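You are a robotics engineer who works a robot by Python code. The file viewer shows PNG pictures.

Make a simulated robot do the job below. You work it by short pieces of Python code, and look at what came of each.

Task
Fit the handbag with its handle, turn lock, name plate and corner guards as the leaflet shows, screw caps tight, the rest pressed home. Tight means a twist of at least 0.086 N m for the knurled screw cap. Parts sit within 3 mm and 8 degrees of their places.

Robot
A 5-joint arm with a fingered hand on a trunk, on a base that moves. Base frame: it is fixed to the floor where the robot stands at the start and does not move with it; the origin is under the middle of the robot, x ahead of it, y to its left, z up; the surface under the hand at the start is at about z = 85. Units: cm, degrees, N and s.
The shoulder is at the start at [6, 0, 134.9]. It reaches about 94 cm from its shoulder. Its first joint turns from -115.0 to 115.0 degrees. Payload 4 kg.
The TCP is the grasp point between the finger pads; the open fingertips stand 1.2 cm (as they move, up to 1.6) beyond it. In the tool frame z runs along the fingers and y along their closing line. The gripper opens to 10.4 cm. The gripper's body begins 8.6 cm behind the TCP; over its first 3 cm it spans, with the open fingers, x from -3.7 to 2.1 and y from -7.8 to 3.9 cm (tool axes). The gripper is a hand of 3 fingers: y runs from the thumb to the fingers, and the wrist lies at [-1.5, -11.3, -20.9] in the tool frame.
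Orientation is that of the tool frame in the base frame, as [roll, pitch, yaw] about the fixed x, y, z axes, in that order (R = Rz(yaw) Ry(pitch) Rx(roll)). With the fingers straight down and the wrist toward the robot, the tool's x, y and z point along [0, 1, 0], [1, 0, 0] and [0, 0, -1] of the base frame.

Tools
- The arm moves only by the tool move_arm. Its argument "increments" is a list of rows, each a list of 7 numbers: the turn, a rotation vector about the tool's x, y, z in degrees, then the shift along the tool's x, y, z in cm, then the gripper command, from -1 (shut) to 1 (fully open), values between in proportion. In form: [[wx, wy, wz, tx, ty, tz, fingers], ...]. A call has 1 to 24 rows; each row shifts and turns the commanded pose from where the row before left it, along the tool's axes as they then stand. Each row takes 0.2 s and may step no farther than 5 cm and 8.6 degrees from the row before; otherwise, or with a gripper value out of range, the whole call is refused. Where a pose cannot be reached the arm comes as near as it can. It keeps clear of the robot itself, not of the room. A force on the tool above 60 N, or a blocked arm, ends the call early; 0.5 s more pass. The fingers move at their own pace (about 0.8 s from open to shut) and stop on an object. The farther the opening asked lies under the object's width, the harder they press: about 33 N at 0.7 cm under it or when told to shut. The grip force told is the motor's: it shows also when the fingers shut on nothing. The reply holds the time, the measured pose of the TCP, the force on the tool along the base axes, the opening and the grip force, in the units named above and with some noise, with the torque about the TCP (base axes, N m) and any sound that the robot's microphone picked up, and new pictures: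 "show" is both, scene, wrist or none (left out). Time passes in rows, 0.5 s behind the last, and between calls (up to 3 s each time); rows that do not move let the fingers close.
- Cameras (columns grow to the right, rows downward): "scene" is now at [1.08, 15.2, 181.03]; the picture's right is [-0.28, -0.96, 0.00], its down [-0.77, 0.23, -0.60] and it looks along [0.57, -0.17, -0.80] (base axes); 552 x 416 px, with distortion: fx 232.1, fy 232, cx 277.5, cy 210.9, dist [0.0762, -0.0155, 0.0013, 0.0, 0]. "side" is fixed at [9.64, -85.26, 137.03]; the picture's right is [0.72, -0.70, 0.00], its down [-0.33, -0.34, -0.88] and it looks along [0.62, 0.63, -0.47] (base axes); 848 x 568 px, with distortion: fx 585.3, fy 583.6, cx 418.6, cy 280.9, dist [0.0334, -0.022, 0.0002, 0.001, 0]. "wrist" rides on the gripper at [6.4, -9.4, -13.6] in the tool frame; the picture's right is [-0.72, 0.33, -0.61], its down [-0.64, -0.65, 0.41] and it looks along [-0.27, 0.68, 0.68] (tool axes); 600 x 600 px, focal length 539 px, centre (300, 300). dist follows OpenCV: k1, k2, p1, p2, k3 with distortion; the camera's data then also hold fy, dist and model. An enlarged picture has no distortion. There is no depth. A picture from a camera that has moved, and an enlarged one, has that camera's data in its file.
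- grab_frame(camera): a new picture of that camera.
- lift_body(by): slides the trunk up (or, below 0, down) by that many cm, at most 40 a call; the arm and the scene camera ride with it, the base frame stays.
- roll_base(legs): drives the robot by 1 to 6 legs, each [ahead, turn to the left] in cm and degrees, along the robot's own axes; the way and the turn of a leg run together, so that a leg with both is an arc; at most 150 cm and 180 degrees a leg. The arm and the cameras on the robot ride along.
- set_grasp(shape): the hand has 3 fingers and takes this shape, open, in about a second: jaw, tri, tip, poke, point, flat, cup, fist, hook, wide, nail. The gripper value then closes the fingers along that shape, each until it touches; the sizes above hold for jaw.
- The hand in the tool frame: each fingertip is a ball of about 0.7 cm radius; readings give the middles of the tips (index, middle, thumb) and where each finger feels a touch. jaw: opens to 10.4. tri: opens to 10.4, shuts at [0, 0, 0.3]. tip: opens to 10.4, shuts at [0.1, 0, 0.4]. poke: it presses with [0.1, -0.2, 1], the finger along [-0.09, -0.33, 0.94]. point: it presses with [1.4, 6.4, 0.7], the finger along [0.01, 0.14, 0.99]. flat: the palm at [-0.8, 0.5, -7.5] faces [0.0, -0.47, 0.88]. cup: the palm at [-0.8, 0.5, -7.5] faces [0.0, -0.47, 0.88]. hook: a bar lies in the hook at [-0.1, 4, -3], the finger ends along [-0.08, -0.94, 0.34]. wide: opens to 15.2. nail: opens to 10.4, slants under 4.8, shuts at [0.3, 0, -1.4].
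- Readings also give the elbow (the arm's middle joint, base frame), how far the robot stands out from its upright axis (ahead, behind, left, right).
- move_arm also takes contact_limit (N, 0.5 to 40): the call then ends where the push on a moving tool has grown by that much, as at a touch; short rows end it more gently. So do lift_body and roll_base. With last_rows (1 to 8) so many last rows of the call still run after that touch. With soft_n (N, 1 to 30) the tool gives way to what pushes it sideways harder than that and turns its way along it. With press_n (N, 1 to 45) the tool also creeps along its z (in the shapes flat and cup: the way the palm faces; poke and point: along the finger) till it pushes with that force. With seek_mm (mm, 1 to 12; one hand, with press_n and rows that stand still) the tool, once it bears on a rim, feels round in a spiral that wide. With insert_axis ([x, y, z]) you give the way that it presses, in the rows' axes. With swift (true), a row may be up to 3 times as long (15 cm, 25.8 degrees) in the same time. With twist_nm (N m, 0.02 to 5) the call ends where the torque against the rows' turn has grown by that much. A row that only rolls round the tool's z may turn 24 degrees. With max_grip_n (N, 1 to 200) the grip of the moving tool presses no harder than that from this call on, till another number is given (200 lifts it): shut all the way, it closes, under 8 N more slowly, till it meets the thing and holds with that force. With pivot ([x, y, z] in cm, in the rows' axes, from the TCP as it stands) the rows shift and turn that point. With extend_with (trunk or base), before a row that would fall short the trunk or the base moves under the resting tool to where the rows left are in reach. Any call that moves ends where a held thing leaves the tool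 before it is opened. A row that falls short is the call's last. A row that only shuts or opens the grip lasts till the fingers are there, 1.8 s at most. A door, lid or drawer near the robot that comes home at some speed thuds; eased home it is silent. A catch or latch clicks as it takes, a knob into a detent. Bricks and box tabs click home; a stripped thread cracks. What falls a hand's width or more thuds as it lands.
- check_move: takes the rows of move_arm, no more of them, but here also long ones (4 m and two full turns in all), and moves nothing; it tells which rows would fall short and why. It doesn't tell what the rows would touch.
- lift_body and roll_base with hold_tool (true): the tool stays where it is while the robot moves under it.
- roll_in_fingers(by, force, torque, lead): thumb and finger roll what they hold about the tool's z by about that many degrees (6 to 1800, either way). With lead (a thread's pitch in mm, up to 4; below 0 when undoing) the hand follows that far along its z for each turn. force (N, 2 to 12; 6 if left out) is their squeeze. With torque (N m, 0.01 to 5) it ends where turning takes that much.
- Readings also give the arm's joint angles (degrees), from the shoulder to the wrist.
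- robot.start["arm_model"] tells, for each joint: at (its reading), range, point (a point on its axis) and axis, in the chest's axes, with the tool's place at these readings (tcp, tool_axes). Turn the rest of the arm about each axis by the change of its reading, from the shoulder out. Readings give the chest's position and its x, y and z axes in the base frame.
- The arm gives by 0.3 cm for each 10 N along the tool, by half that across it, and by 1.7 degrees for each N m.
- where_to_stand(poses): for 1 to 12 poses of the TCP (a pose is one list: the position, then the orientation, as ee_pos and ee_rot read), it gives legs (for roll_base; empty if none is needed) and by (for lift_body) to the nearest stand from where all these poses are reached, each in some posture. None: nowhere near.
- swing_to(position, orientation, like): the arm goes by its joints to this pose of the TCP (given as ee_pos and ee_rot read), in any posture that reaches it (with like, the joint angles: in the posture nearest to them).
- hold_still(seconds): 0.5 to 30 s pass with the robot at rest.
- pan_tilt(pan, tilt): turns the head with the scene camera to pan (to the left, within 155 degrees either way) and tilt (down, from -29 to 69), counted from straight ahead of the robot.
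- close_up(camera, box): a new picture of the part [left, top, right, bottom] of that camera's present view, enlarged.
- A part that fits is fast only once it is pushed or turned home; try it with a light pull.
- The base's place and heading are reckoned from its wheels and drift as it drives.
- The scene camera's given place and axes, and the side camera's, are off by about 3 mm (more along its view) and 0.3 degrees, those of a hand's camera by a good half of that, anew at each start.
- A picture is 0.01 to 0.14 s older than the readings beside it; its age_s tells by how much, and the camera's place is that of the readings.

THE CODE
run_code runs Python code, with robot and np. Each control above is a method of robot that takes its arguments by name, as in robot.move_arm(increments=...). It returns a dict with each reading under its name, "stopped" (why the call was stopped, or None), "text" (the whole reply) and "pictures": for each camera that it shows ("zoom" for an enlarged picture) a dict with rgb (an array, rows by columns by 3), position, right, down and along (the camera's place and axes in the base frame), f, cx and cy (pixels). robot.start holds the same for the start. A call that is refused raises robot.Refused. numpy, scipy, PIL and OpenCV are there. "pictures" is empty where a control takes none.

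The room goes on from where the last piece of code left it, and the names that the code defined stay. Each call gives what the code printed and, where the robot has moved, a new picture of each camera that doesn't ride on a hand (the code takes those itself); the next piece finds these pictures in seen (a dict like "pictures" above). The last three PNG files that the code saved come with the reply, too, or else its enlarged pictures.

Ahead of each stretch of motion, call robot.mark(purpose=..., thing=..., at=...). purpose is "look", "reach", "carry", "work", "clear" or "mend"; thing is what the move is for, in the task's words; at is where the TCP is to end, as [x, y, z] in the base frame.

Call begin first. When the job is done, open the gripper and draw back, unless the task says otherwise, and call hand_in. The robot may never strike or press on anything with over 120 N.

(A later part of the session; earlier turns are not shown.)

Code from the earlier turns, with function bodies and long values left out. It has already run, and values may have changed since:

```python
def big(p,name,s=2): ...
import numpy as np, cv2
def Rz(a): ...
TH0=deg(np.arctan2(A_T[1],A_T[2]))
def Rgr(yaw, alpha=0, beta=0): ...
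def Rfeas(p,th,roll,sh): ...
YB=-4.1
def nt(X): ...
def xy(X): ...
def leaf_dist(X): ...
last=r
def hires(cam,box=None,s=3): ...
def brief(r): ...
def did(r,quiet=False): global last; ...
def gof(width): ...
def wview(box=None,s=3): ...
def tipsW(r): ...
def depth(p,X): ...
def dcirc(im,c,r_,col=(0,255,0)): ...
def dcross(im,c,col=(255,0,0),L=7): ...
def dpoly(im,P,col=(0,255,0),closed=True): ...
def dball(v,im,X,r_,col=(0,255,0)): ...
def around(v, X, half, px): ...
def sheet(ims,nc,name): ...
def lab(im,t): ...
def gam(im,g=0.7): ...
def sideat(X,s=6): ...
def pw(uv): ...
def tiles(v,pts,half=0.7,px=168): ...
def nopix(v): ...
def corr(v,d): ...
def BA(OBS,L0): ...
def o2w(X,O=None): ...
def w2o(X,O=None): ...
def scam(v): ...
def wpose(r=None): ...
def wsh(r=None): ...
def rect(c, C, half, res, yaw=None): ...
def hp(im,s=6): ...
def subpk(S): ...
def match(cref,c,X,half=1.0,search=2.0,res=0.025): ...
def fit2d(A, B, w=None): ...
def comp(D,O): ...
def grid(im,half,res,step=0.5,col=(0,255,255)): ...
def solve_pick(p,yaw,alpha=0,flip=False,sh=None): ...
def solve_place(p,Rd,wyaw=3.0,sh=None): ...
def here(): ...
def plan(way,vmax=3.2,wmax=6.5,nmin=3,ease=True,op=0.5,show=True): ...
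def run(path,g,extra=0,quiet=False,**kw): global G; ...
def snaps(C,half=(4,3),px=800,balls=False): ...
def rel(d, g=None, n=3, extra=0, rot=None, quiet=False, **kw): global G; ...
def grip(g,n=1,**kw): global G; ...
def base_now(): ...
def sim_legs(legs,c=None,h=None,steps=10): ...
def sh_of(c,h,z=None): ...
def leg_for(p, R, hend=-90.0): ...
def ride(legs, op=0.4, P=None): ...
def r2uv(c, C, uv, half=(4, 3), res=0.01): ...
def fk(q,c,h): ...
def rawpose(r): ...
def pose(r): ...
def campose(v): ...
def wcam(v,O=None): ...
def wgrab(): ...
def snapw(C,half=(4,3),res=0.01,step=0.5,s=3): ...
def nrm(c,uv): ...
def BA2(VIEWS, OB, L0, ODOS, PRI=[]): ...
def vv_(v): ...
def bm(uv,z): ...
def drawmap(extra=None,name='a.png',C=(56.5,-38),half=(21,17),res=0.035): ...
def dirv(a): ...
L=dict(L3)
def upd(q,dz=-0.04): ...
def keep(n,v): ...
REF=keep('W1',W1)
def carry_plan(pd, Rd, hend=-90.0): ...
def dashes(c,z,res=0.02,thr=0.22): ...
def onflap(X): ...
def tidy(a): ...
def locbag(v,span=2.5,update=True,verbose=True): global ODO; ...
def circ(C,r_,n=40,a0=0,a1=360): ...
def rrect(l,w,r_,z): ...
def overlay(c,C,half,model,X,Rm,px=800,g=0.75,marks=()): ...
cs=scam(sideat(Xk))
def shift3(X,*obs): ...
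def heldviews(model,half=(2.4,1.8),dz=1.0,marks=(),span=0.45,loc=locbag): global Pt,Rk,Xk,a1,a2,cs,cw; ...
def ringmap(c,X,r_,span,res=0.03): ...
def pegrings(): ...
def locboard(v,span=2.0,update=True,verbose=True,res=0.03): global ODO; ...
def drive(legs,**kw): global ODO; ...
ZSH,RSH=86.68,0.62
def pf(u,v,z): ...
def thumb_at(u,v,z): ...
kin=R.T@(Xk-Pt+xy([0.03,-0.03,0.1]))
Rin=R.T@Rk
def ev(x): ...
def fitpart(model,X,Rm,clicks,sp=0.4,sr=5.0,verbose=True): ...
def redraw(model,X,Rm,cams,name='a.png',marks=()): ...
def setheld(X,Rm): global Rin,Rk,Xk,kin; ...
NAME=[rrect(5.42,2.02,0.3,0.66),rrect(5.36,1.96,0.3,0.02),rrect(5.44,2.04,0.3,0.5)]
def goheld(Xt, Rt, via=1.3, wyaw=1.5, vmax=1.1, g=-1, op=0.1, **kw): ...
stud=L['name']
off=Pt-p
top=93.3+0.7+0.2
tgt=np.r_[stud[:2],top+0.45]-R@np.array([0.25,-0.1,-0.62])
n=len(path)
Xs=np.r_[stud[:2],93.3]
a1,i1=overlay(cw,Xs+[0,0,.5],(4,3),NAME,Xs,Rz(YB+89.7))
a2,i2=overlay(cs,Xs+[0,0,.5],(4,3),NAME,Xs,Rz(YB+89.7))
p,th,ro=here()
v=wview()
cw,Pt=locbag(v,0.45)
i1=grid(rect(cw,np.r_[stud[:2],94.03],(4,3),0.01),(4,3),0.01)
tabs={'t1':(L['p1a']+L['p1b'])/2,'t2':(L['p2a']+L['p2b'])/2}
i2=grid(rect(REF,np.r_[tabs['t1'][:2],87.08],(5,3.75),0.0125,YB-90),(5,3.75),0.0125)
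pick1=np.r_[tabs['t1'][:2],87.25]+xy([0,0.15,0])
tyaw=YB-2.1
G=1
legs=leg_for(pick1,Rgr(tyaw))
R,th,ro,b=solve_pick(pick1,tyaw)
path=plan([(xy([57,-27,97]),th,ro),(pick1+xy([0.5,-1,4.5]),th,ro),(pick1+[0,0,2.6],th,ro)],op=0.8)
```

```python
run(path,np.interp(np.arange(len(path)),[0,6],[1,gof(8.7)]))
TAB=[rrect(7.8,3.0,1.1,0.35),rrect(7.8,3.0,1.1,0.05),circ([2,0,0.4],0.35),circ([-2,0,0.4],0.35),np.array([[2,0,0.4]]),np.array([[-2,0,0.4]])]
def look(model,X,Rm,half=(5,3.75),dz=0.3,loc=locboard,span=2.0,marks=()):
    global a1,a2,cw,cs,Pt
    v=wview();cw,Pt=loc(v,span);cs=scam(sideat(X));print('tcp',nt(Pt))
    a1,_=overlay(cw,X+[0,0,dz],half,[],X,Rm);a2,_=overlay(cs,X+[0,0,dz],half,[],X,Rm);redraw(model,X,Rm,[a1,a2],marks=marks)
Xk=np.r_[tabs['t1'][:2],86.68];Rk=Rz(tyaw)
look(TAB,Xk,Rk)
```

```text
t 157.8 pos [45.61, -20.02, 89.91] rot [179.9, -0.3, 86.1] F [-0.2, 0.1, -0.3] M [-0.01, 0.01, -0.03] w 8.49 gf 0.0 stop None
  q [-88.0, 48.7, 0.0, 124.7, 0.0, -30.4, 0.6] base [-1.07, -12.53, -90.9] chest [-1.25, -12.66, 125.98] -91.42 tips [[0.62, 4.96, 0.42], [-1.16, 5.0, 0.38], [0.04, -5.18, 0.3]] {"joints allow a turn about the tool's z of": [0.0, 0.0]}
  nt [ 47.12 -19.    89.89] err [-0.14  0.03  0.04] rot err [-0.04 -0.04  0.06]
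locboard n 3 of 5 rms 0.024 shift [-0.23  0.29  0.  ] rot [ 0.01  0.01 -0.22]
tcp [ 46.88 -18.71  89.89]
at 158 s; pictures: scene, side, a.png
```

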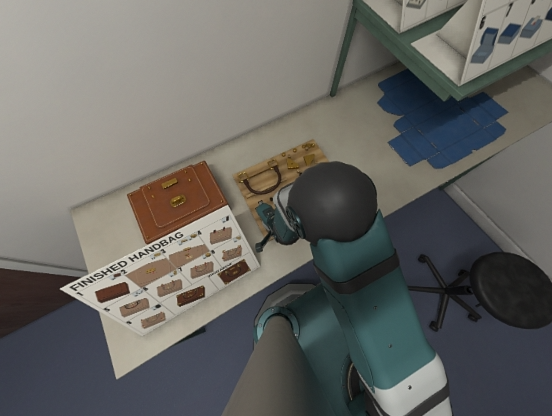

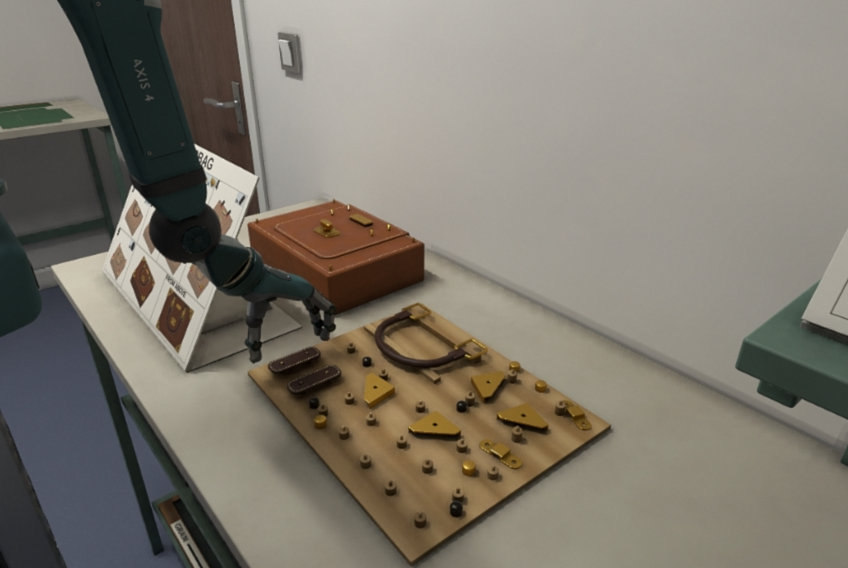

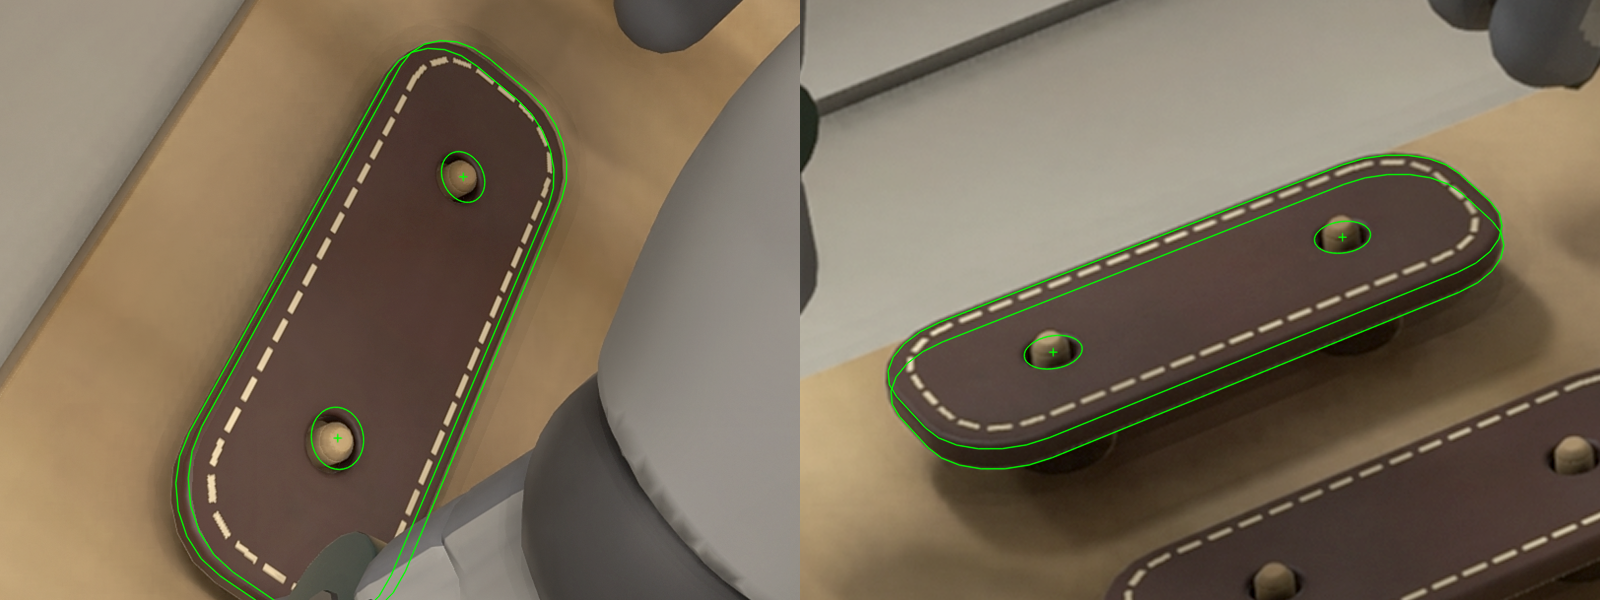

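```python
def down_to(T,yaw,g,via=1.4,alpha=0,vmax=0.6,lim=3,op=0.5):
    off=Pt-wpose()[0];R,th,ro,b=solve_pick(T,yaw,alpha)
    r=run(plan([(T-off+[0,0,via],th,ro),(T-off,th,ro)],vmax=vmax,nmin=6,op=op,show=False),g,contact_limit=lim)
    dz=wpose()[0][2]-T[2];print('  beta',round(b,1),'above the aim by',round(dz,2));return dz
T=Xk+xy([0.1,0.18,0]);T[2]=87.2
if down_to(T,tyaw,G)<0.2:
    grip(-1,2,max_grip_n=9)
    Pg=wpose()[0]
    robot.mark(purpose='carry',thing='leather tab',at=(L['LB']/2+L['LF']/2).round(1).tolist())
    rel([0,0,2.0],n=4,extra=1)
    Xk=Xk+wpose()[0]-Pg
look(TAB,Xk,Rk,span=0.4)
```

```text
t 159.5 pos [46.37, -20.21, 87.21] rot [180.0, -0.3, 86.1] F [0.7, -0.2, -0.9] M [0.04, 0.0, 0.05] w 8.49 gf 0.0 stop None
  q [-87.8, 53.3, 0.0, 121.5, 0.0, -31.9, 0.4] base [-1.07, -12.53, -90.9] chest [-1.25, -12.66, 125.98] -91.42 tips [[0.62, 4.96, 0.42], [-1.16, 5.0, 0.38], [0.04, -5.18, 0.3]] {"joints allow a turn about the tool's z of": [0.0, 0.0]}
  nt [ 47.6  -18.89  87.31] err [0.24 0.11 0.11] rot err [ 0.28 -0.1  -0.19]
  beta 0.0 above the aim by 0.11
t 161.0 pos [46.33, -20.21, 87.34] rot [180.0, -0.3, 86.1] F [-2.1, 0.9, 0.1] M [0.03, -0.04, 0.0] w 7.07 gf 9.0 stop None
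  q [-87.8, 53.3, 0.0, 121.6, 0.0, -31.9, 0.4] base [-1.07, -12.53, -90.9] chest [-1.28, -12.65, 125.98] -91.42 tips [[0.63, 4.14, 0.35], [-1.1, 4.35, 0.42], [-0.05, -4.56, 0.28]] {'mean force': [-1.07, 0.2, 0.1], 'touch': [[0.33, 3.62, 0.43], [-1.01, 3.72, 0.43], [-0.01, -3.98, 0.28]], "joints allow a turn about the tool's z of": [0.0, 0.0]}
t 162.3 pos [46.22, -20.31, 89.14] rot [180.0, -0.2, 86.0] F [0.6, -0.3, -0.6] M [-0.01, -0.02, -0.03] w 7.03 gf 9.0 stop None
  q [-87.7, 49.9, 0.0, 123.1, 0.0, -30.2, 0.4] base [-1.07, -12.53, -90.9] chest [-1.25, -12.66, 125.98] -91.42 tips [[0.63, 4.14, 0.35], [-1.1, 4.35, 0.42], [-0.05, -4.56, 0.28]] {'touch': [[0.38, 3.66, 0.37], [-1.13, 3.78, 0.3], [0.01, -4.08, 0.28]], "joints allow a turn about the tool's z of": [0.0, 0.0]}
  nt [ 47.55 -18.99  89.26] stop None
locboard failed 1 [ 0.09 -0.22  0.  ]
tcp [ 47.55 -18.99  89.26]
at 162 s; pictures: scene, side, a.png
```

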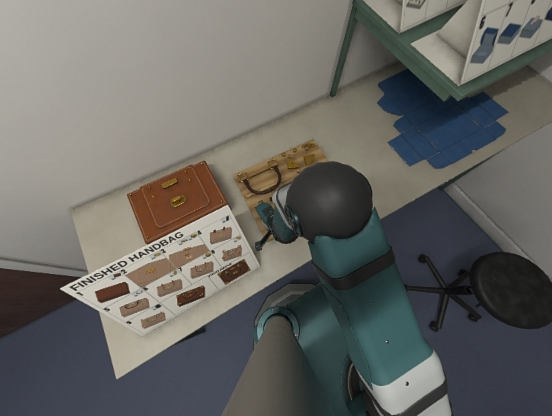

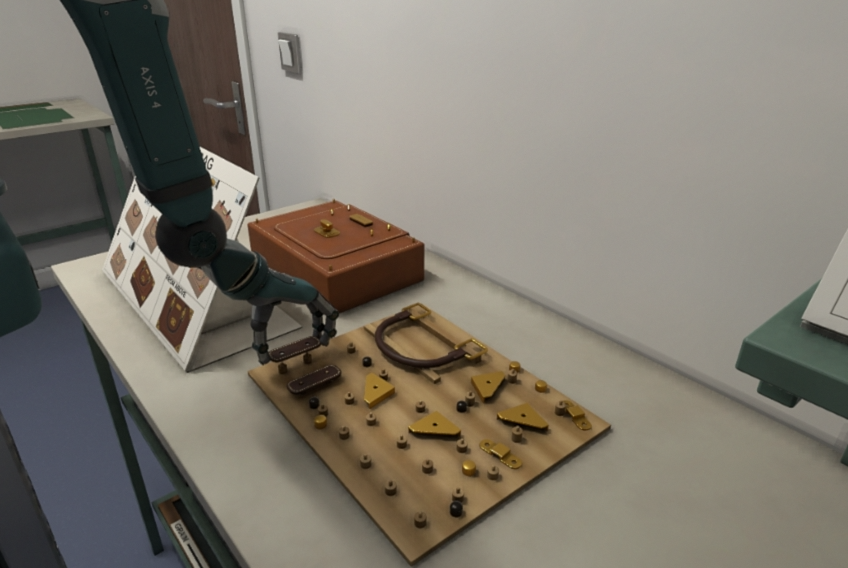

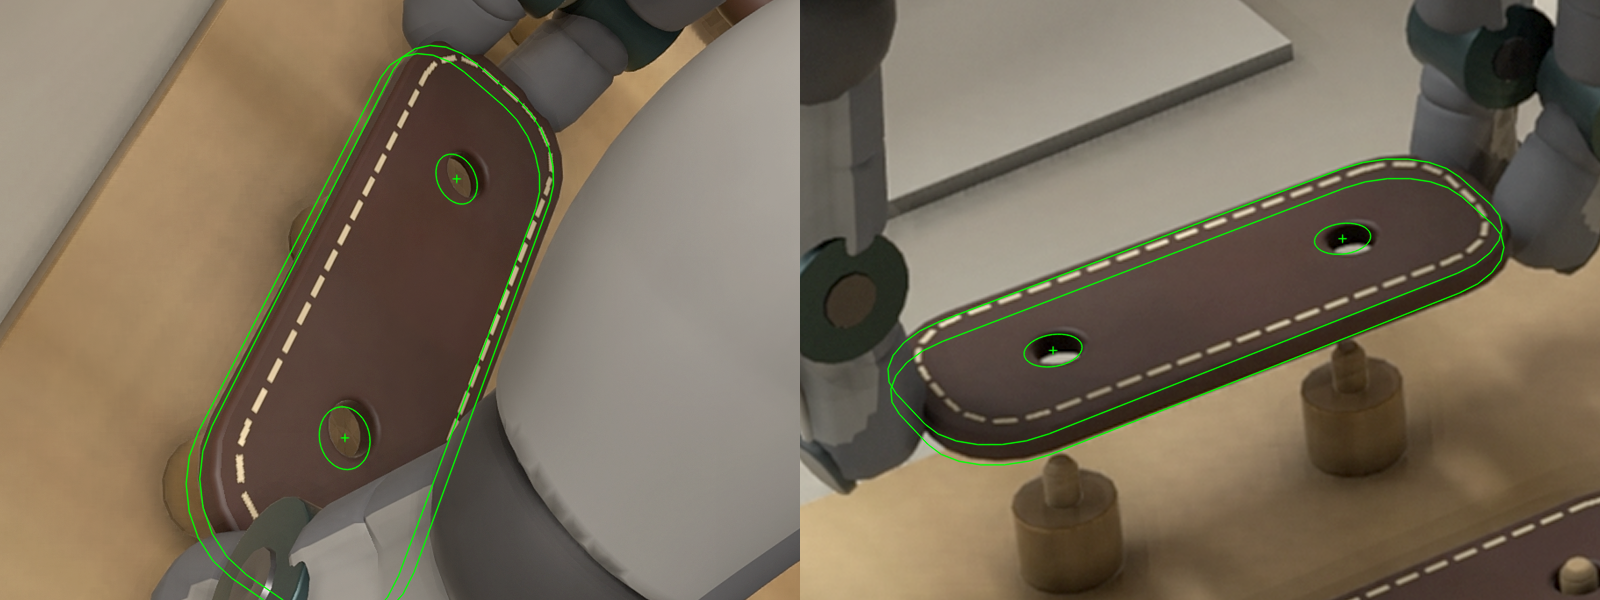

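```python
setheld(Xk+xy([0.08,-0.04,0.03]),Rk)
PL=(L['LB']+L['LF'])/2;PR=(L['RB']+L['RF'])/2;BY=YB-0.3
def carry(Xt,Rt,via,hend=-90.0,op=0.5,vmax=3.4,go=True):
    Rd=Rt@Rin.T;pd=Xt-Rd@kin;legs,w=carry_plan(pd,Rd,hend);p,th,ro=here()
    path=plan([(xy(q) if q[2]>50 else p+xy(q),th+(w[1]-th)*(i+1)/(len(via)+1),ro+(w[2]-ro)*(i+1)/(len(via)+1)) for i,q in enumerate(via)]+[w],vmax=vmax,op=op)
    ride(legs,op,path[-1])
    if go:
        r=run(path,-1,quiet=True)
        if not r['stopped']: drive(legs)
    return path,legs
carry(PL+[0,0,3.6],Rz(BY),[(2,-2.2,3.5),(60,-22,97)],op=0.75)
heldviews(TAB,half=(5,3.75),dz=0.3,span=2.5)
```

```text
place q [-89.71  67.79  53.47  21.66   0.37] pre-drive tcp [ 76.25 -17.31  98.95]
rows 12 clear {'fore': 10.6, 'upper': 24.2, 'hand': 7.1, 'cam': 2.9, 'tip': 10.6, 'fing': 8.9} qmin [-90.  44.  53. -28.   0.  40.] qmax [-84.8  67.8 123.1  21.7   0.4  65.3]
legs [[-29.6, -0.2]] end base [-0.28 16.89] -90.0 tcp [76.17 12.03 98.95] clear {'fore': 8.5, 'upper': 22.8, 'hand': 13.3, 'cam': 14.6, 'tip': 25.0, 'fing': 21.7}
  nt [ 76.31 -17.09  98.91] err [ 0.06  0.22 -0.04] rot err [-0.03  0.12  0.23]
t 167.6 pos [76.13, 10.14, 98.87] rot [-180.0, -0.2, 88.4] F [-1.3, 0.8, 0.1] M [0.03, -0.03, -0.05] w 7.27 gf 8.8 stop None
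  q [-89.9, 68.3, 0.0, 53.0, 0.0, 21.7, 0.4] base [-0.33, 16.26, -91.7] chest [-0.23, 16.44, 125.99] -91.28 tips [[0.63, 4.1, 0.47], [-1.1, 4.35, 0.42], [0.06, -4.45, 0.26]] {'touch': [[0.43, 3.76, 0.4], [-0.99, 3.78, 0.34], [0.01, -3.96, 0.31]]}
  base [-0.03 17.11] -89.63940789126676 tcp [76.5  12.99 98.9 ]
locbag n 63 of 106 rms 0.01 shift [-0.33 -0.76  0.01] rot [ 0.02 -0.01 -0.25]
part at [76.   11.89 98.27] [-0.    0.12  0.02]
at 168 s; pictures: scene, side, a.png
```

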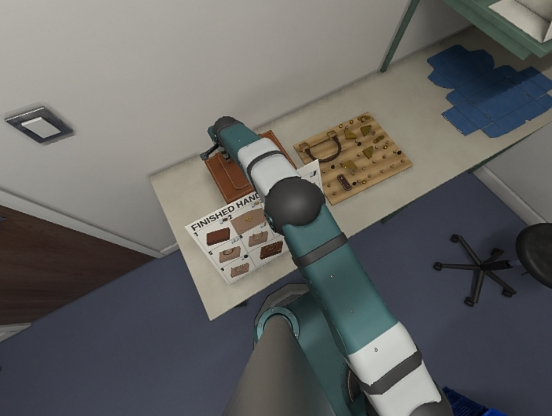

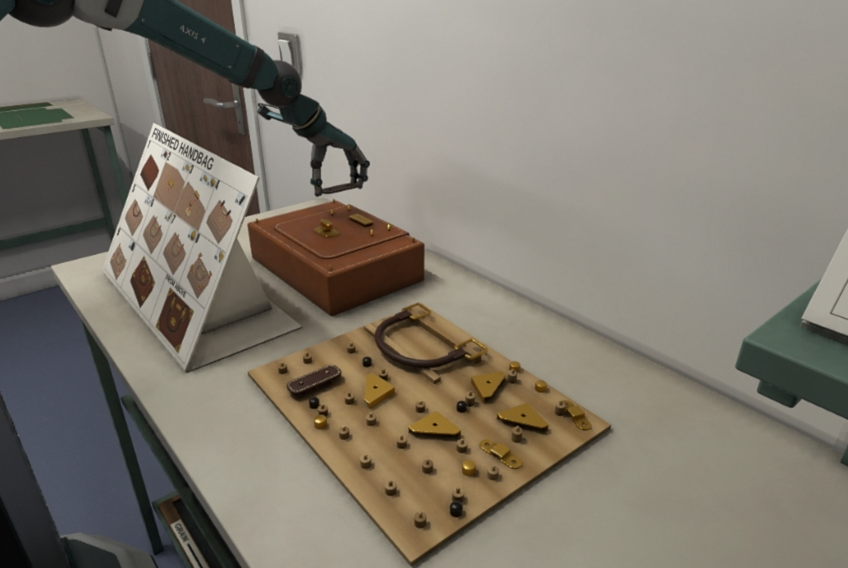

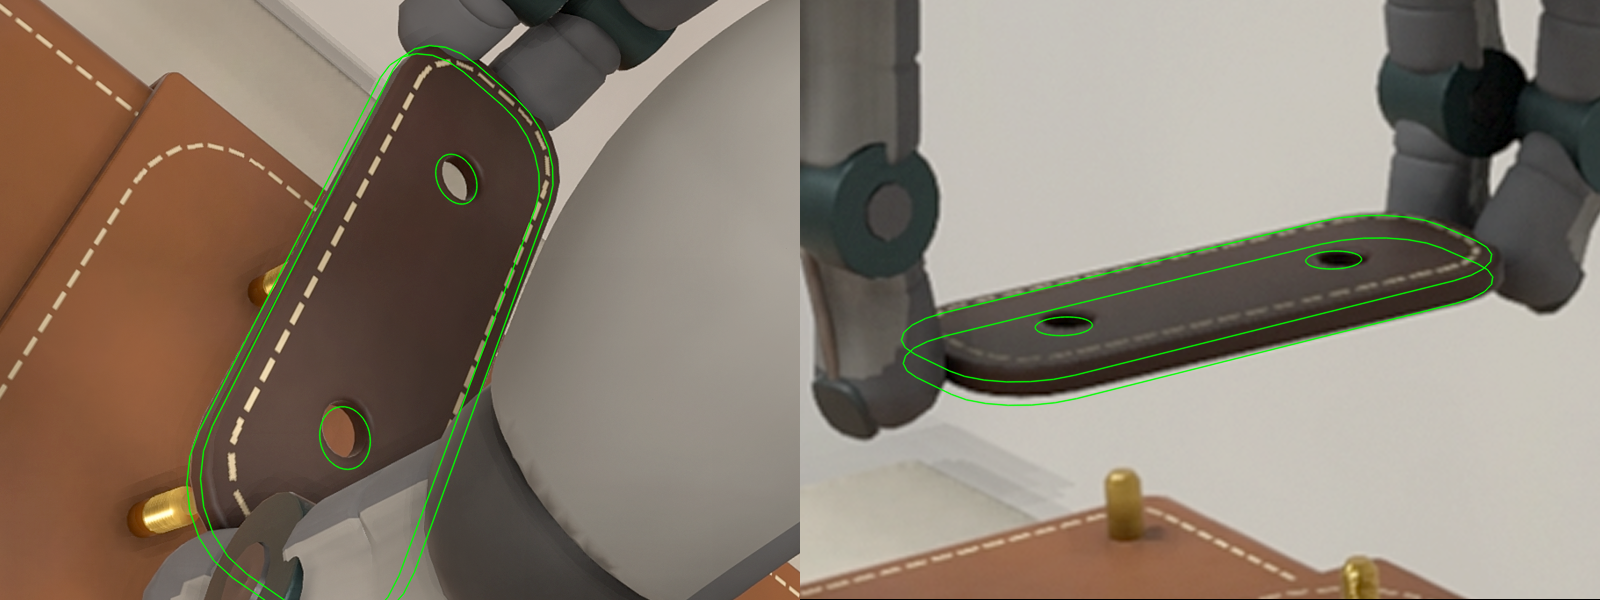

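```python
cl=[(a1,4,[(461,178)]),(a1,5,[(349,431)]),(a2,4,[(1338,257)]),(a2,5,[(1070,321)]),(a1,0,[(559,180),(520,295)]),(a1,1,[(300,247),(200,445)]),(a2,1,[(1020,396),(1300,345)]),(a2,0,[(1200,247)])]
X_,R_=fitpart(TAB,Xk,Rk,cl);setheld(X_,R_)
def studmarks(*ns): return [m for n in ns for m in (circ(L[n],0.15),circ(np.r_[L[n][:2],93.33],0.24))]
goheld(PL+[0,0,0.3],Rz(BY),wyaw=4,op=0.75)
heldviews(TAB,half=(5,3.75),dz=0.0,marks=studmarks('LB','LF'))
```

```text
fit shift [ 0.06 -0.04  0.05] rot [ 0.74  0.64 -0.66] rms cm 0.023 -> at [76.07 11.84 98.32] euler [ 0.73  0.76 -0.63]
left over (n,t,z deg) [0.39 0.   0.02]
rows 6 clear {'fore': 5.8, 'upper': 21.0, 'hand': 11.7, 'cam': 14.2, 'tip': 25.1, 'fing': 21.8} qmin [-90.  68.  53.  18.  -0.  65.] qmax [-89.8  71.3  53.6  21.4   0.2  65.5]
t 169.2 pos [76.13, 9.92, 95.45] rot [179.2, 0.0, 88.5] F [0.1, 0.7, 0.2] M [0.0, -0.02, 0.0] w 7.58 gf 9.3 stop None
  q [-89.8, 71.5, 0.0, 52.7, 0.0, 18.0, 0.0] base [-0.33, 16.24, -91.7] chest [-0.25, 16.28, 125.99] -91.28 tips [[0.63, 4.1, 0.47], [-1.1, 4.35, 0.42], [-0.03, -4.45, 0.32]] {'touch': [[0.45, 3.78, 0.33], [-1.03, 3.77, 0.41], [0.03, -3.95, 0.3]], "joints allow a turn about the tool's z of": [0.0, 0.0]}
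  nt [76.13 11.96 95.54] err [ 0.03 -0.12 -0.05] rot err [ 0.11 -0.05 -0.18]
locbag n 63 of 128 rms 0.012 shift [-0.02  0.12  0.07] rot [ 0.02 -0.02  0.03]
part at [76.01 11.7  95.01] [ 0.51 -0.04 -0.43]
at 169 s; pictures: scene, side, a.png
```

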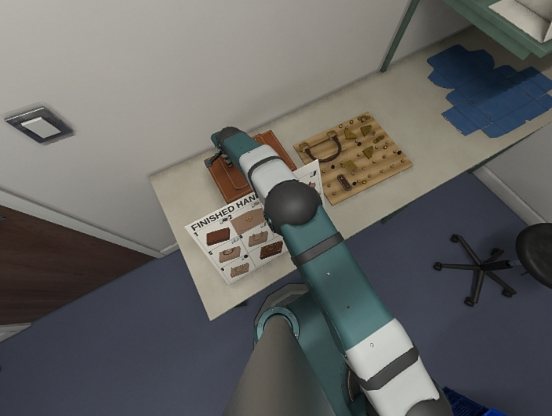

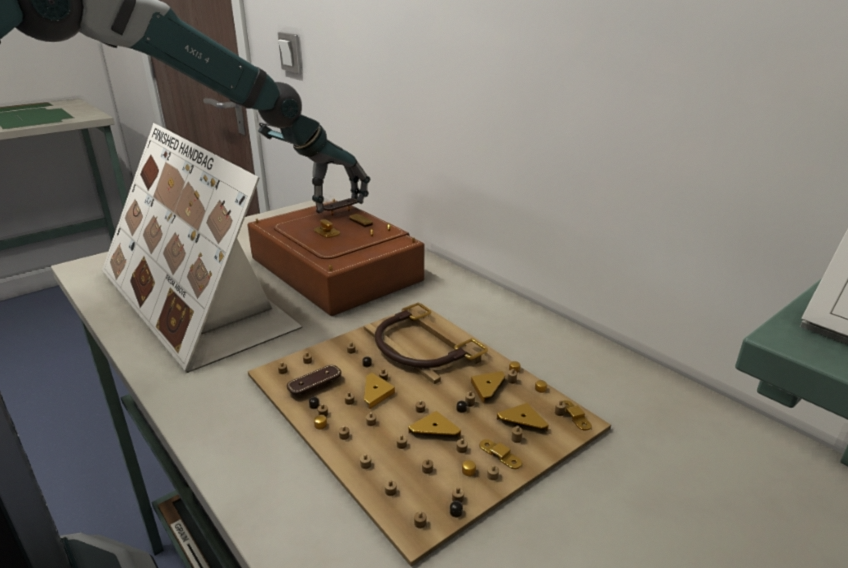

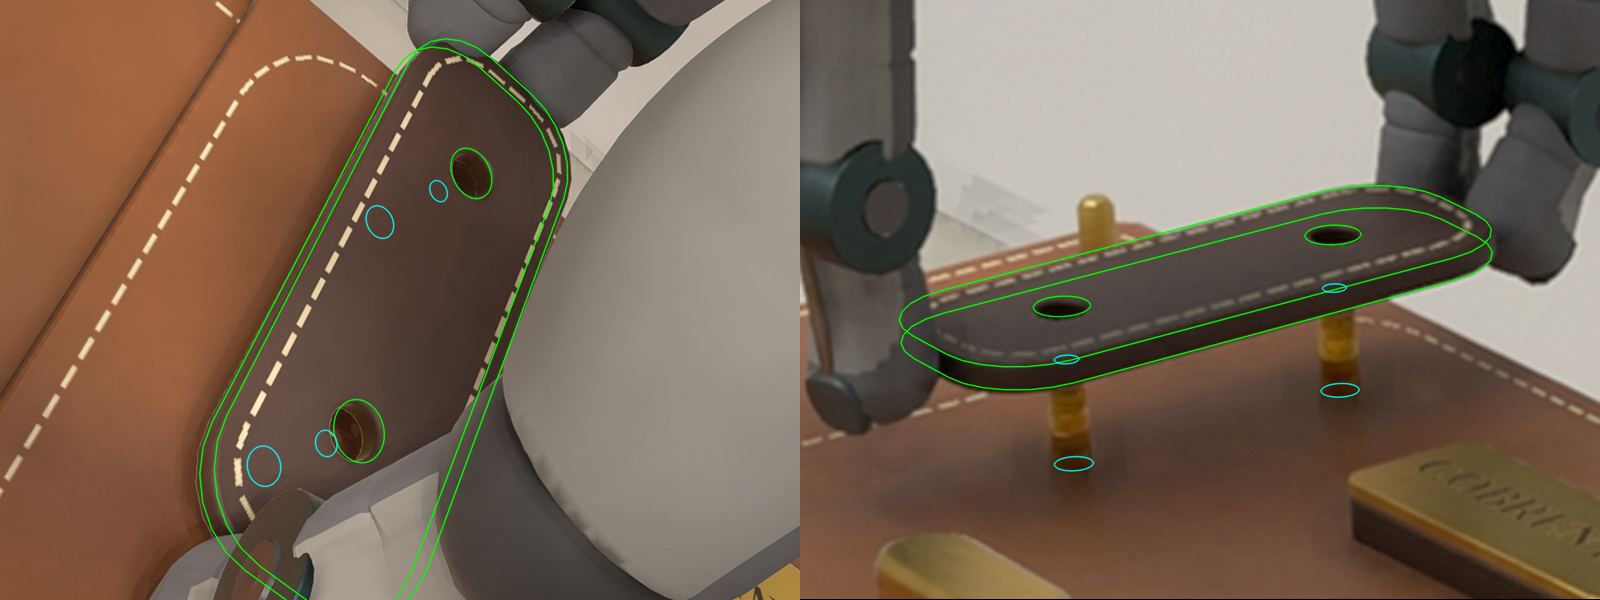

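```python
z0=wpose()[0][2]
rel([0,0,-1.35],n=9,contact_limit=2.5)
dz=z0-wpose()[0][2];print('went down',dz)
if dz>0.65:
    robot.mark(purpose='clear',thing='leather tab',at=(wpose()[0]+[0,0,5]).round(1).tolist())
    rel([0,0,0.08],g=[gof(7.6),gof(8.1),gof(8.6)],n=3,extra=1)
look(TAB,np.r_[PL[:2],93.33],Rz(BY),loc=locbag,span=0.45,marks=studmarks('LB','LF'))
```

```text
t 171.6 pos [76.29, 9.83, 94.58] rot [179.3, 0.0, 88.5] F [-0.5, -0.5, 0.1] M [0.01, 0.04, -0.05] w 7.58 gf 9.1 stop stopped in row 9: the force on the tool changed by as much as was asked; the commanded pose now lies on the row's line, as far along as the tool got
  q [-89.8, 73.0, 0.0, 51.4, 0.0, 17.9, 0.0] base [-0.33, 16.25, -91.7] chest [-0.27, 16.29, 125.99] -91.28 tips [[0.63, 4.1, 0.47], [-1.1, 4.35, 0.42], [-0.03, -4.45, 0.32]] {'touch': [[0.46, 3.69, 0.34], [-1.03, 3.86, 0.44], [-0.02, -4.16, 0.42]], "joints allow a turn about the tool's z of": [0.0, 0.0], 'stopped in row 9': "the force on the tool changed by as much as was asked; the commanded pose now lies on the row's line, as far along as the tool got"}
  nt [76.22 12.05 94.6 ] stop stopped in row 9: the force on the tool changed by as much as was aske
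went down 0.9379531197502899
t 173.0 pos [76.27, 9.86, 94.62] rot [179.2, 0.0, 88.6] F [0.0, 0.2, 0.7] M [0.02, 0.04, 0.01] w 8.72 gf 0.0 stop None
  q [-89.8, 72.8, 0.0, 51.8, 0.0, 17.6, 0.0] base [-0.33, 16.25, -91.7] chest [-0.25, 16.29, 125.99] -91.28 tips [[0.53, 4.94, 0.53], [-1.13, 5.01, 0.37], [-0.04, -5.06, 0.23]] {"joints allow a turn about the tool's z of": [0.0, 0.0]}
  nt [76.2  12.06 94.64] stop None
locbag n 65 of 133 rms 0.009 shift [-0.01  0.03 -0.02] rot [ 0.05 -0.01 -0.03]
tcp [76.19 12.09 94.62]
at 173 s; pictures: scene, side, a.png
```

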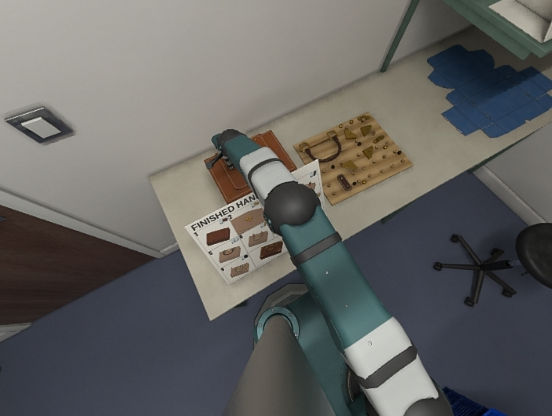

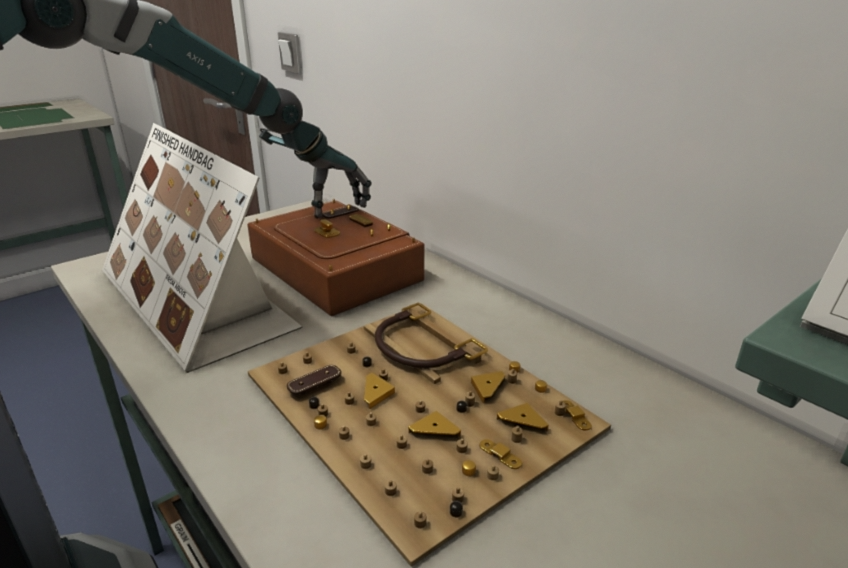

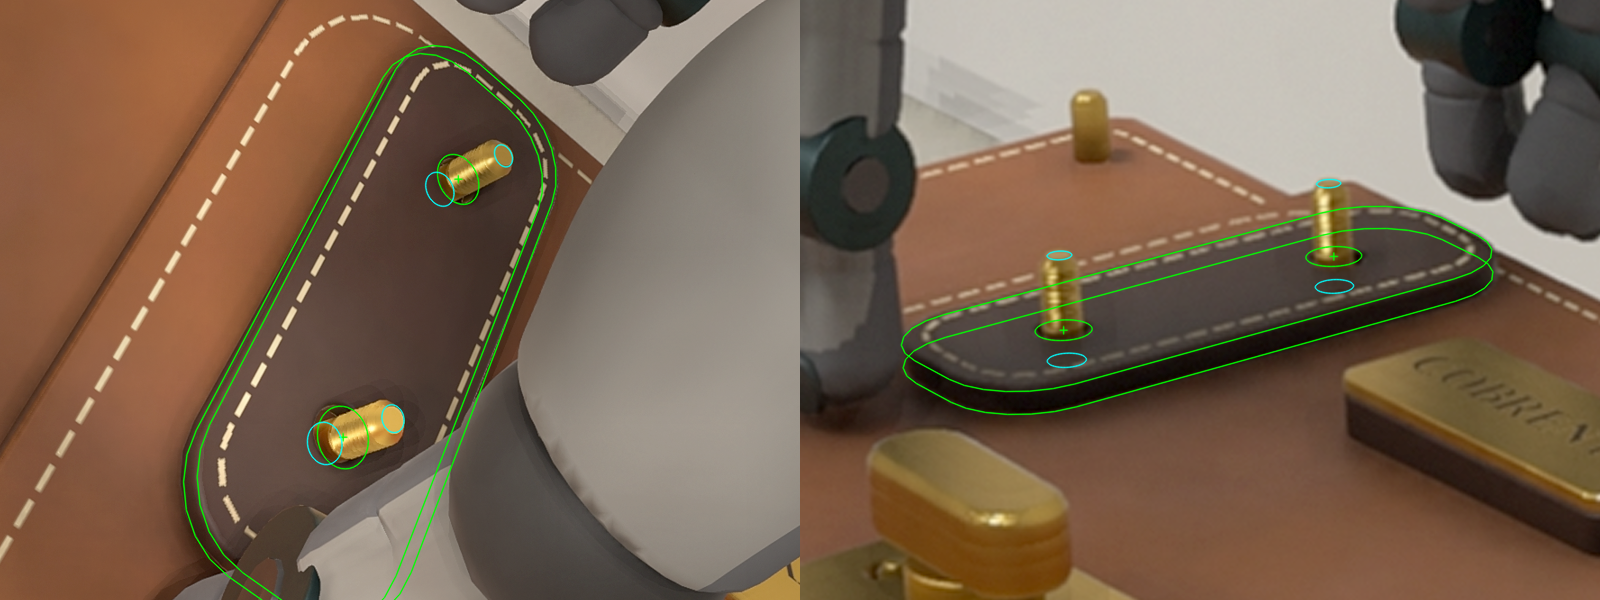

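```python
XRINGS=[(np.r_[L['p1a'][:2],ZSH],RSH),(np.r_[L['p1b'][:2],ZSH],RSH),(np.r_[((L['lkL']+L['lkR'])/2)[:2],ZSH],RSH)]
p,th,ro=here()
run(plan([(p+[0,0,2.0],th,ro),(p+xy([-5,0,6]),TH0,0)],vmax=2.6,nmin=5,op=0.8),G,quiet=True)
pick2=np.r_[tabs['t2'][:2],87.2]+xy([0.0,0.15,0])
robot.mark(purpose='reach',thing='leather tab',at=pick2.round(1).tolist())
legs=leg_for(pick2,Rgr(tyaw));ride(legs,.8);drive(legs)
R,th,ro,b=solve_pick(pick2,tyaw);print(th,ro,b)
run(plan([(pick2+xy([4,0,6]),th,ro),(pick2+[0,0,2.7],th,ro)],op=0.8),G)
Xk=np.r_[tabs['t2'][:2],86.68];Rk=Rz(tyaw)
look(TAB,Xk,Rk)
```

```text
rows 5 clear {'fore': 5.9, 'upper': 20.9, 'hand': 10.3, 'cam': 9.9, 'tip': 19.6, 'fing': 16.4} qmin [-90.  57.  52.  14.  -0.  60.] qmax [-89.8  71.4  72.5  19.3   0.   65.6]
  nt [ 71.06  12.17 100.7 ] err [-0.13  0.08  0.06] rot err [-0.1  -0.32  0.13]
legs [[35.3, -0.1]] end base [ -0.36 -18.6 ] -90.0 tcp [ 71.08 -23.25 100.7 ] clear {'fore': 9.2, 'upper': 29.5, 'hand': 10.1, 'cam': 9.6, 'tip': 19.4, 'fing': 16.2}
t 176.8 pos [70.51, -24.36, 100.55] rot [179.8, 0.2, 89.0] F [-0.2, 1.4, 0.4] M [-0.02, 0.02, 0.01] w 8.81 gf 0.0 stop None
  q [-89.9, 56.8, 0.0, 73.1, 0.0, 12.9, -0.1] base [-0.65, -18.67, -91.2] chest [-0.8, -18.57, 125.92] -90.99 tips [[0.55, 5.05, 0.41], [-1.13, 5.01, 0.37], [-0.04, -5.06, 0.23]] {}
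  base [ -0.08 -19.06] -89.58758186814843 tcp [ 71.39 -23.14 100.59]
37.00153950863029 0.6300450545227761 -0.37882195567703775
rows 10 clear {'fore': 13.6, 'upper': 33.4, 'hand': 12.2, 'cam': 5.8, 'tip': 15.0, 'fing': 13.9} qmin [-90.  44.  77. -30.  -0.  39.] qmax [-88.   54.6 124.8  10.9   0.6  58.8]
t 179.3 pos [45.95, -25.42, 90.14] rot [179.9, -0.3, 86.6] F [0.5, 0.2, -0.3] M [-0.01, 0.03, 0.05] w 8.81 gf 0.0 stop None
  q [-88.0, 48.2, 0.0, 125.2, 0.0, -30.6, 0.4] base [-0.65, -18.66, -91.2] chest [-0.83, -18.67, 126.05] -91.0 tips [[0.55, 5.05, 0.41], [-1.13, 5.01, 0.37], [-0.04, -5.06, 0.23]] {"joints allow a turn about the tool's z of": [0.0, 0.0]}
  nt [ 46.9  -24.86  90.18] err [-0.13 -0.02  0.28] rot err [-0.13 -0.15  0.15]
locboard n 6 of 12 rms 0.035 shift [-0.16  0.26 -0.09] rot [ 0.   -0.01 -0.6 ]
tcp [ 46.74 -24.6   90.09]
at 179 s; pictures: scene, side, a.png
```

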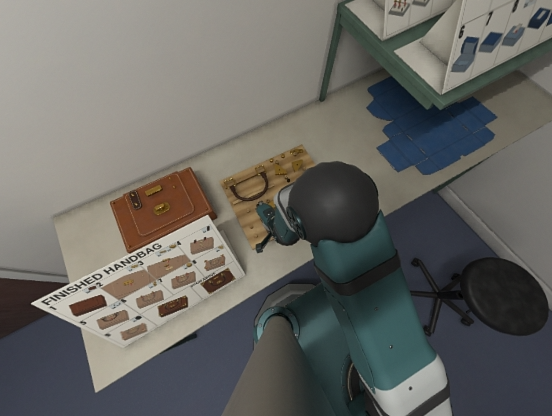

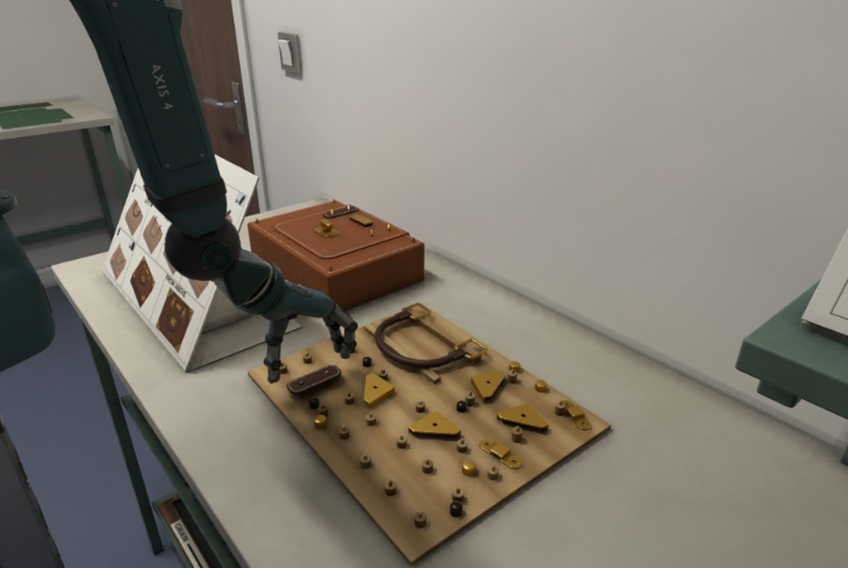

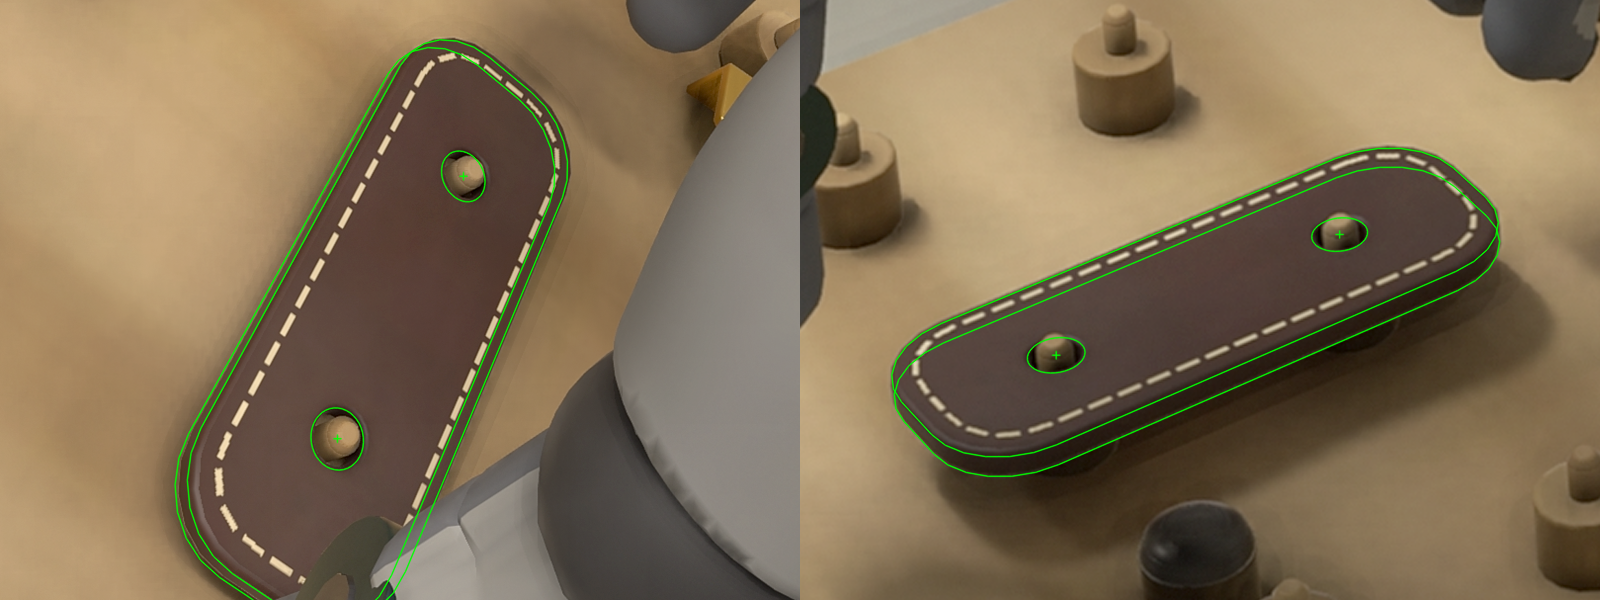

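```python
T=Xk+xy([0.05,0.18,0]);T[2]=87.22
if down_to(T,tyaw,G)<0.22:
    grip(-1,2,max_grip_n=9)
    Pg=wpose()[0];Pt=Pg.copy();setheld(Xk,Rk)
    if last['gripper_width']>6.5:
        robot.mark(purpose='carry',thing='leather tab',at=PR.round(1).tolist())
        rel([0,0,1.4],n=3,quiet=True)
        carry(PR+[0,0,3.4],Rz(BY),[(1.5,0,3),(60,-25,96.5)],op=0.75)
        heldviews(TAB,half=(5,3.75),dz=0.3,span=2.5)
```

```text
t 181.0 pos [46.41, -25.64, 87.21] rot [-179.8, 0.1, 86.7] F [-0.3, 0.6, -1.2] M [-0.01, -0.03, 0.0] w 8.81 gf 0.1 stop None
  q [-87.8, 53.6, 0.0, 121.8, 0.0, -32.2, 0.0] base [-0.65, -18.66, -91.2] chest [-0.82, -18.67, 126.05] -91.0 tips [[0.55, 5.05, 0.41], [-1.13, 5.01, 0.37], [-0.04, -5.06, 0.23]] {"joints allow a turn about the tool's z of": [0.0, 0.0]}
  nt [ 47.16 -24.8   87.2 ] err [ 0.07  0.   -0.11] rot err [ 0.11  0.18 -0.33]
  beta 0.1 above the aim by -0.02
t 182.5 pos [46.4, -25.71, 87.13] rot [-179.8, 0.1, 86.7] F [-0.8, -0.8, 0.4] M [0.04, -0.03, -0.01] w 7.23 gf 9.1 stop None
  q [-87.8, 53.6, 0.0, 121.9, 0.0, -32.3, 0.0] base [-0.65, -18.66, -91.2] chest [-0.84, -18.67, 126.05] -91.0 tips [[0.53, 4.35, 0.4], [-1.11, 4.2, 0.38], [-0.01, -4.33, 0.31]] {'mean force': [-0.41, 0.07, 0.13], 'touch': [[0.42, 3.91, 0.04], [-1.01, 3.94, -0.24], [-0.02, -3.74, 0.19]], "joints allow a turn about the tool's z of": [0.0, 0.0]}
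  nt [ 47.25 -24.83  88.54] stop stopped in row 3: the held thing left the tool; the commanded pose is 
place q [-89.31  67.87  53.99  21.38  -0.07] pre-drive tcp [ 75.97 -24.08  98.58]
rows 11 clear {'fore': 13.7, 'upper': 26.7, 'hand': 12.2, 'cam': 6.3, 'tip': 15.3, 'fing': 13.9} qmin [-89.  45.  54. -29.  -0.  40.] qmax [-87.9  67.9 122.9  21.4   0.1  65.2]
legs [[-22.0, 0.2]] end base [-0.16  3.58] -90.0 tcp [76.03 -1.83 98.58] clear {'fore': 8.3, 'upper': 22.8, 'hand': 13.2, 'cam': 14.5, 'tip': 25.0, 'fing': 21.7}
  nt [ 75.93 -24.08  98.5 ] err [-0.04  0.   -0.07] rot err [-0.14  0.11  0.16]
t 189.2 pos [75.48, -3.06, 98.38] rot [-179.8, 0.2, 88.9] F [0.6, -0.5, -0.4] M [0.04, 0.0, 0.01] w 0.0 gf 8.4 stop None
  q [-89.3, 68.0, 0.0, 54.3, 0.0, 20.8, -0.3] base [-0.91, 3.36, -90.5] chest [-0.41, 3.35, 125.94] -90.65 tips [[0.57, 0.23, 0.4], [-1.14, 0.09, 0.26], [-0.12, -0.54, 0.22]] {}
  base [-0.09  4.16] -89.83797432079005 tcp [75.98 -1.12 98.42]
locbag n 57 of 70 rms 0.01 shift [-0.07 -0.53  0.01] rot [ 0.01 -0.02  0.02]
part at [75.84 -1.81 97.97] [-0.15 -0.06  0.06]
at 189 s; pictures: scene, side, a.png
```

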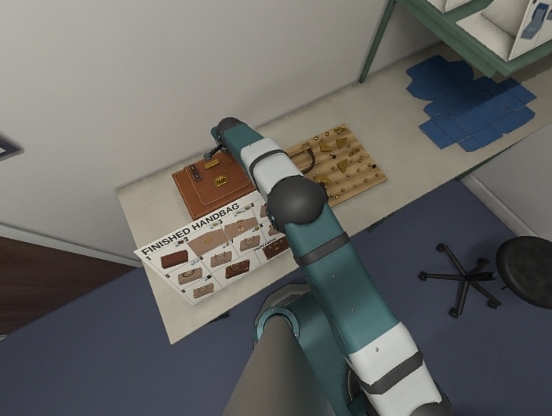

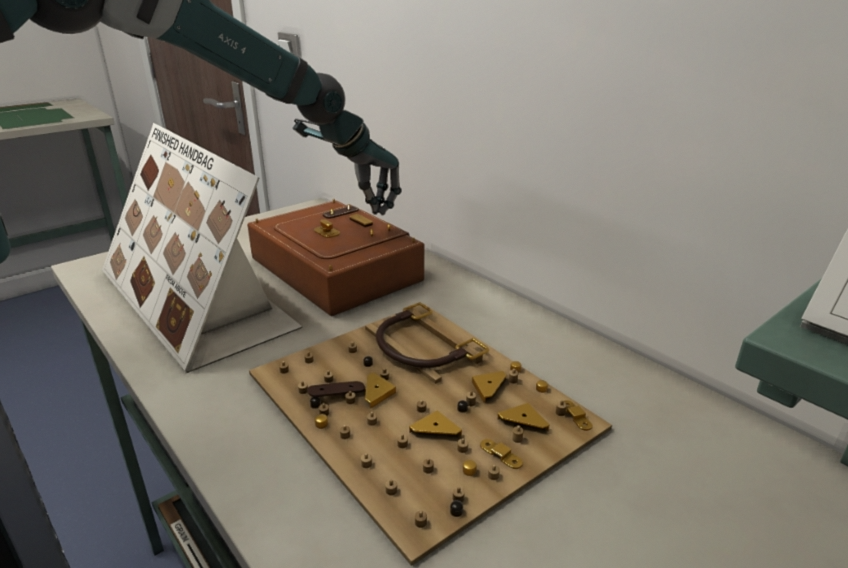

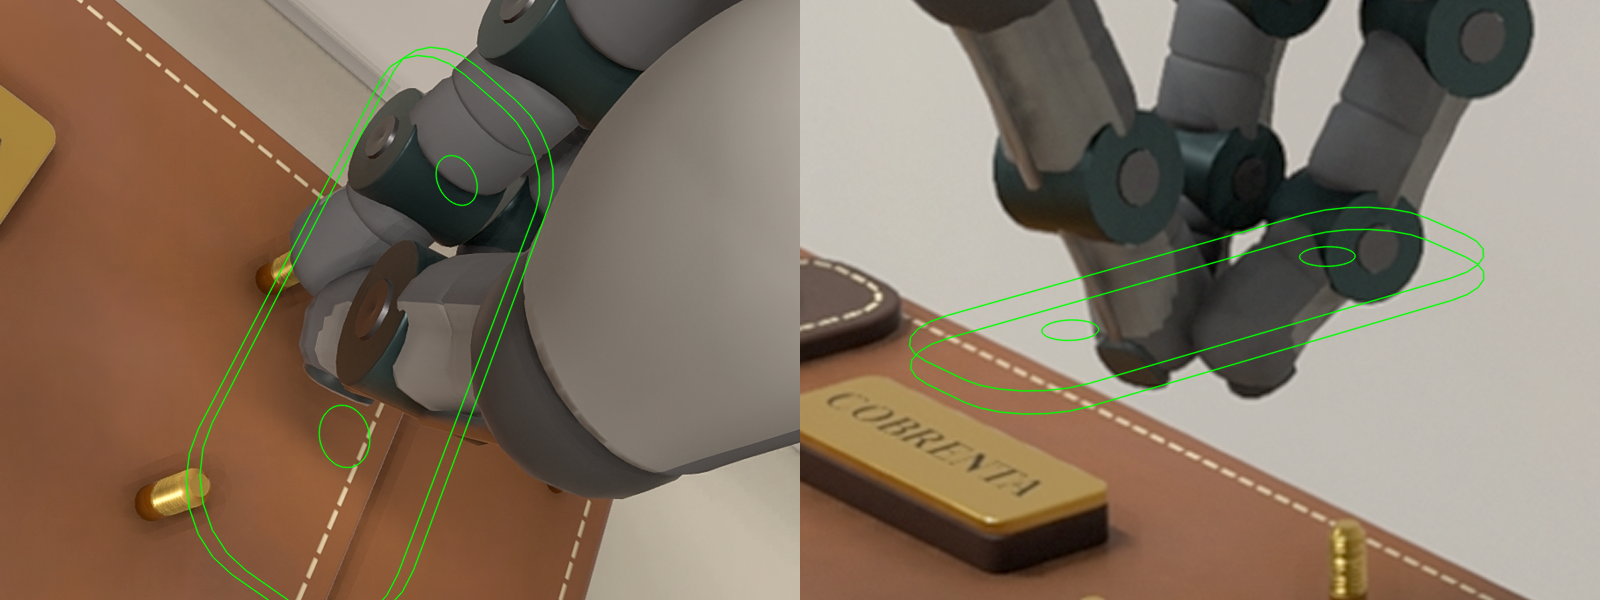

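```python
SB2=hires('side',[235,280,625,568],6);SB2c=scam(SB2)
Xt=xy([46.5,-29,87.2])
a=around(SB2c,Xt,(8,6),800)
sc=hires('scene',[300,150,360,215],6)
sheet([gam(a['rgb']),grid(rect(SB2c,Xt,(8,6),0.02),(8,6),0.02,1.0)],2,'a.png');big(sc,'b.png',1.6)
for X,r_ in pegrings():
    S=ringmap(SB2c,X,r_,0.6);o,s_=subpk(S);o=(o-(S.shape[0]-1)/2)*0.03;print(nt(X)[:2],np.array([-o[1],-o[0]]),round(s_,2))
```

```text
[ 48.83 -30.88] [0.16 0.  ] 0.85
[ 48.64 -36.11] [0.11 0.02] 0.74
[ 49.13 -41.77] [ 0.1  -0.01] 0.58
[ 48.93 -46.79] [0.12 0.03] 0.75
[ 48.73 -52.09] [0.08 0.02] 0.6
[ 44.83 -30.72] [0.14 0.03] 0.75
[ 44.64 -35.97] [0.12 0.04] 0.7
[ 43.91 -41.55] [0.1  0.05] 0.69
[ 43.72 -46.57] [0.1  0.05] 0.74
[ 43.51 -51.87] [0.09 0.03] 0.73
[ 55.07 -38.27] [0.23 0.07] 0.64
[ 54.25 -46.96] [ 0.1  -0.02] 0.71
[ 54.04 -52.3 ] [ 0.11 -0.05] 0.6
[ 69.06 -41.8 ] [ 0.1 -0.1] 0.73
[ 68.7  -50.35] [ 0.08 -0.11] 0.6
[ 60.99 -41.52] [ 0.14 -0.04] 0.71
[ 60.67 -50.02] [ 0.09 -0.07] 0.74
[ 45.24 -19.11] [0.24 0.03] 0.54
[ 49.27 -19.26] [0.21 0.03] 0.63
[ 55.72 -21.21] [ 0.18 -0.02] 0.63
at 189 s; pictures: a.png, b.png
```

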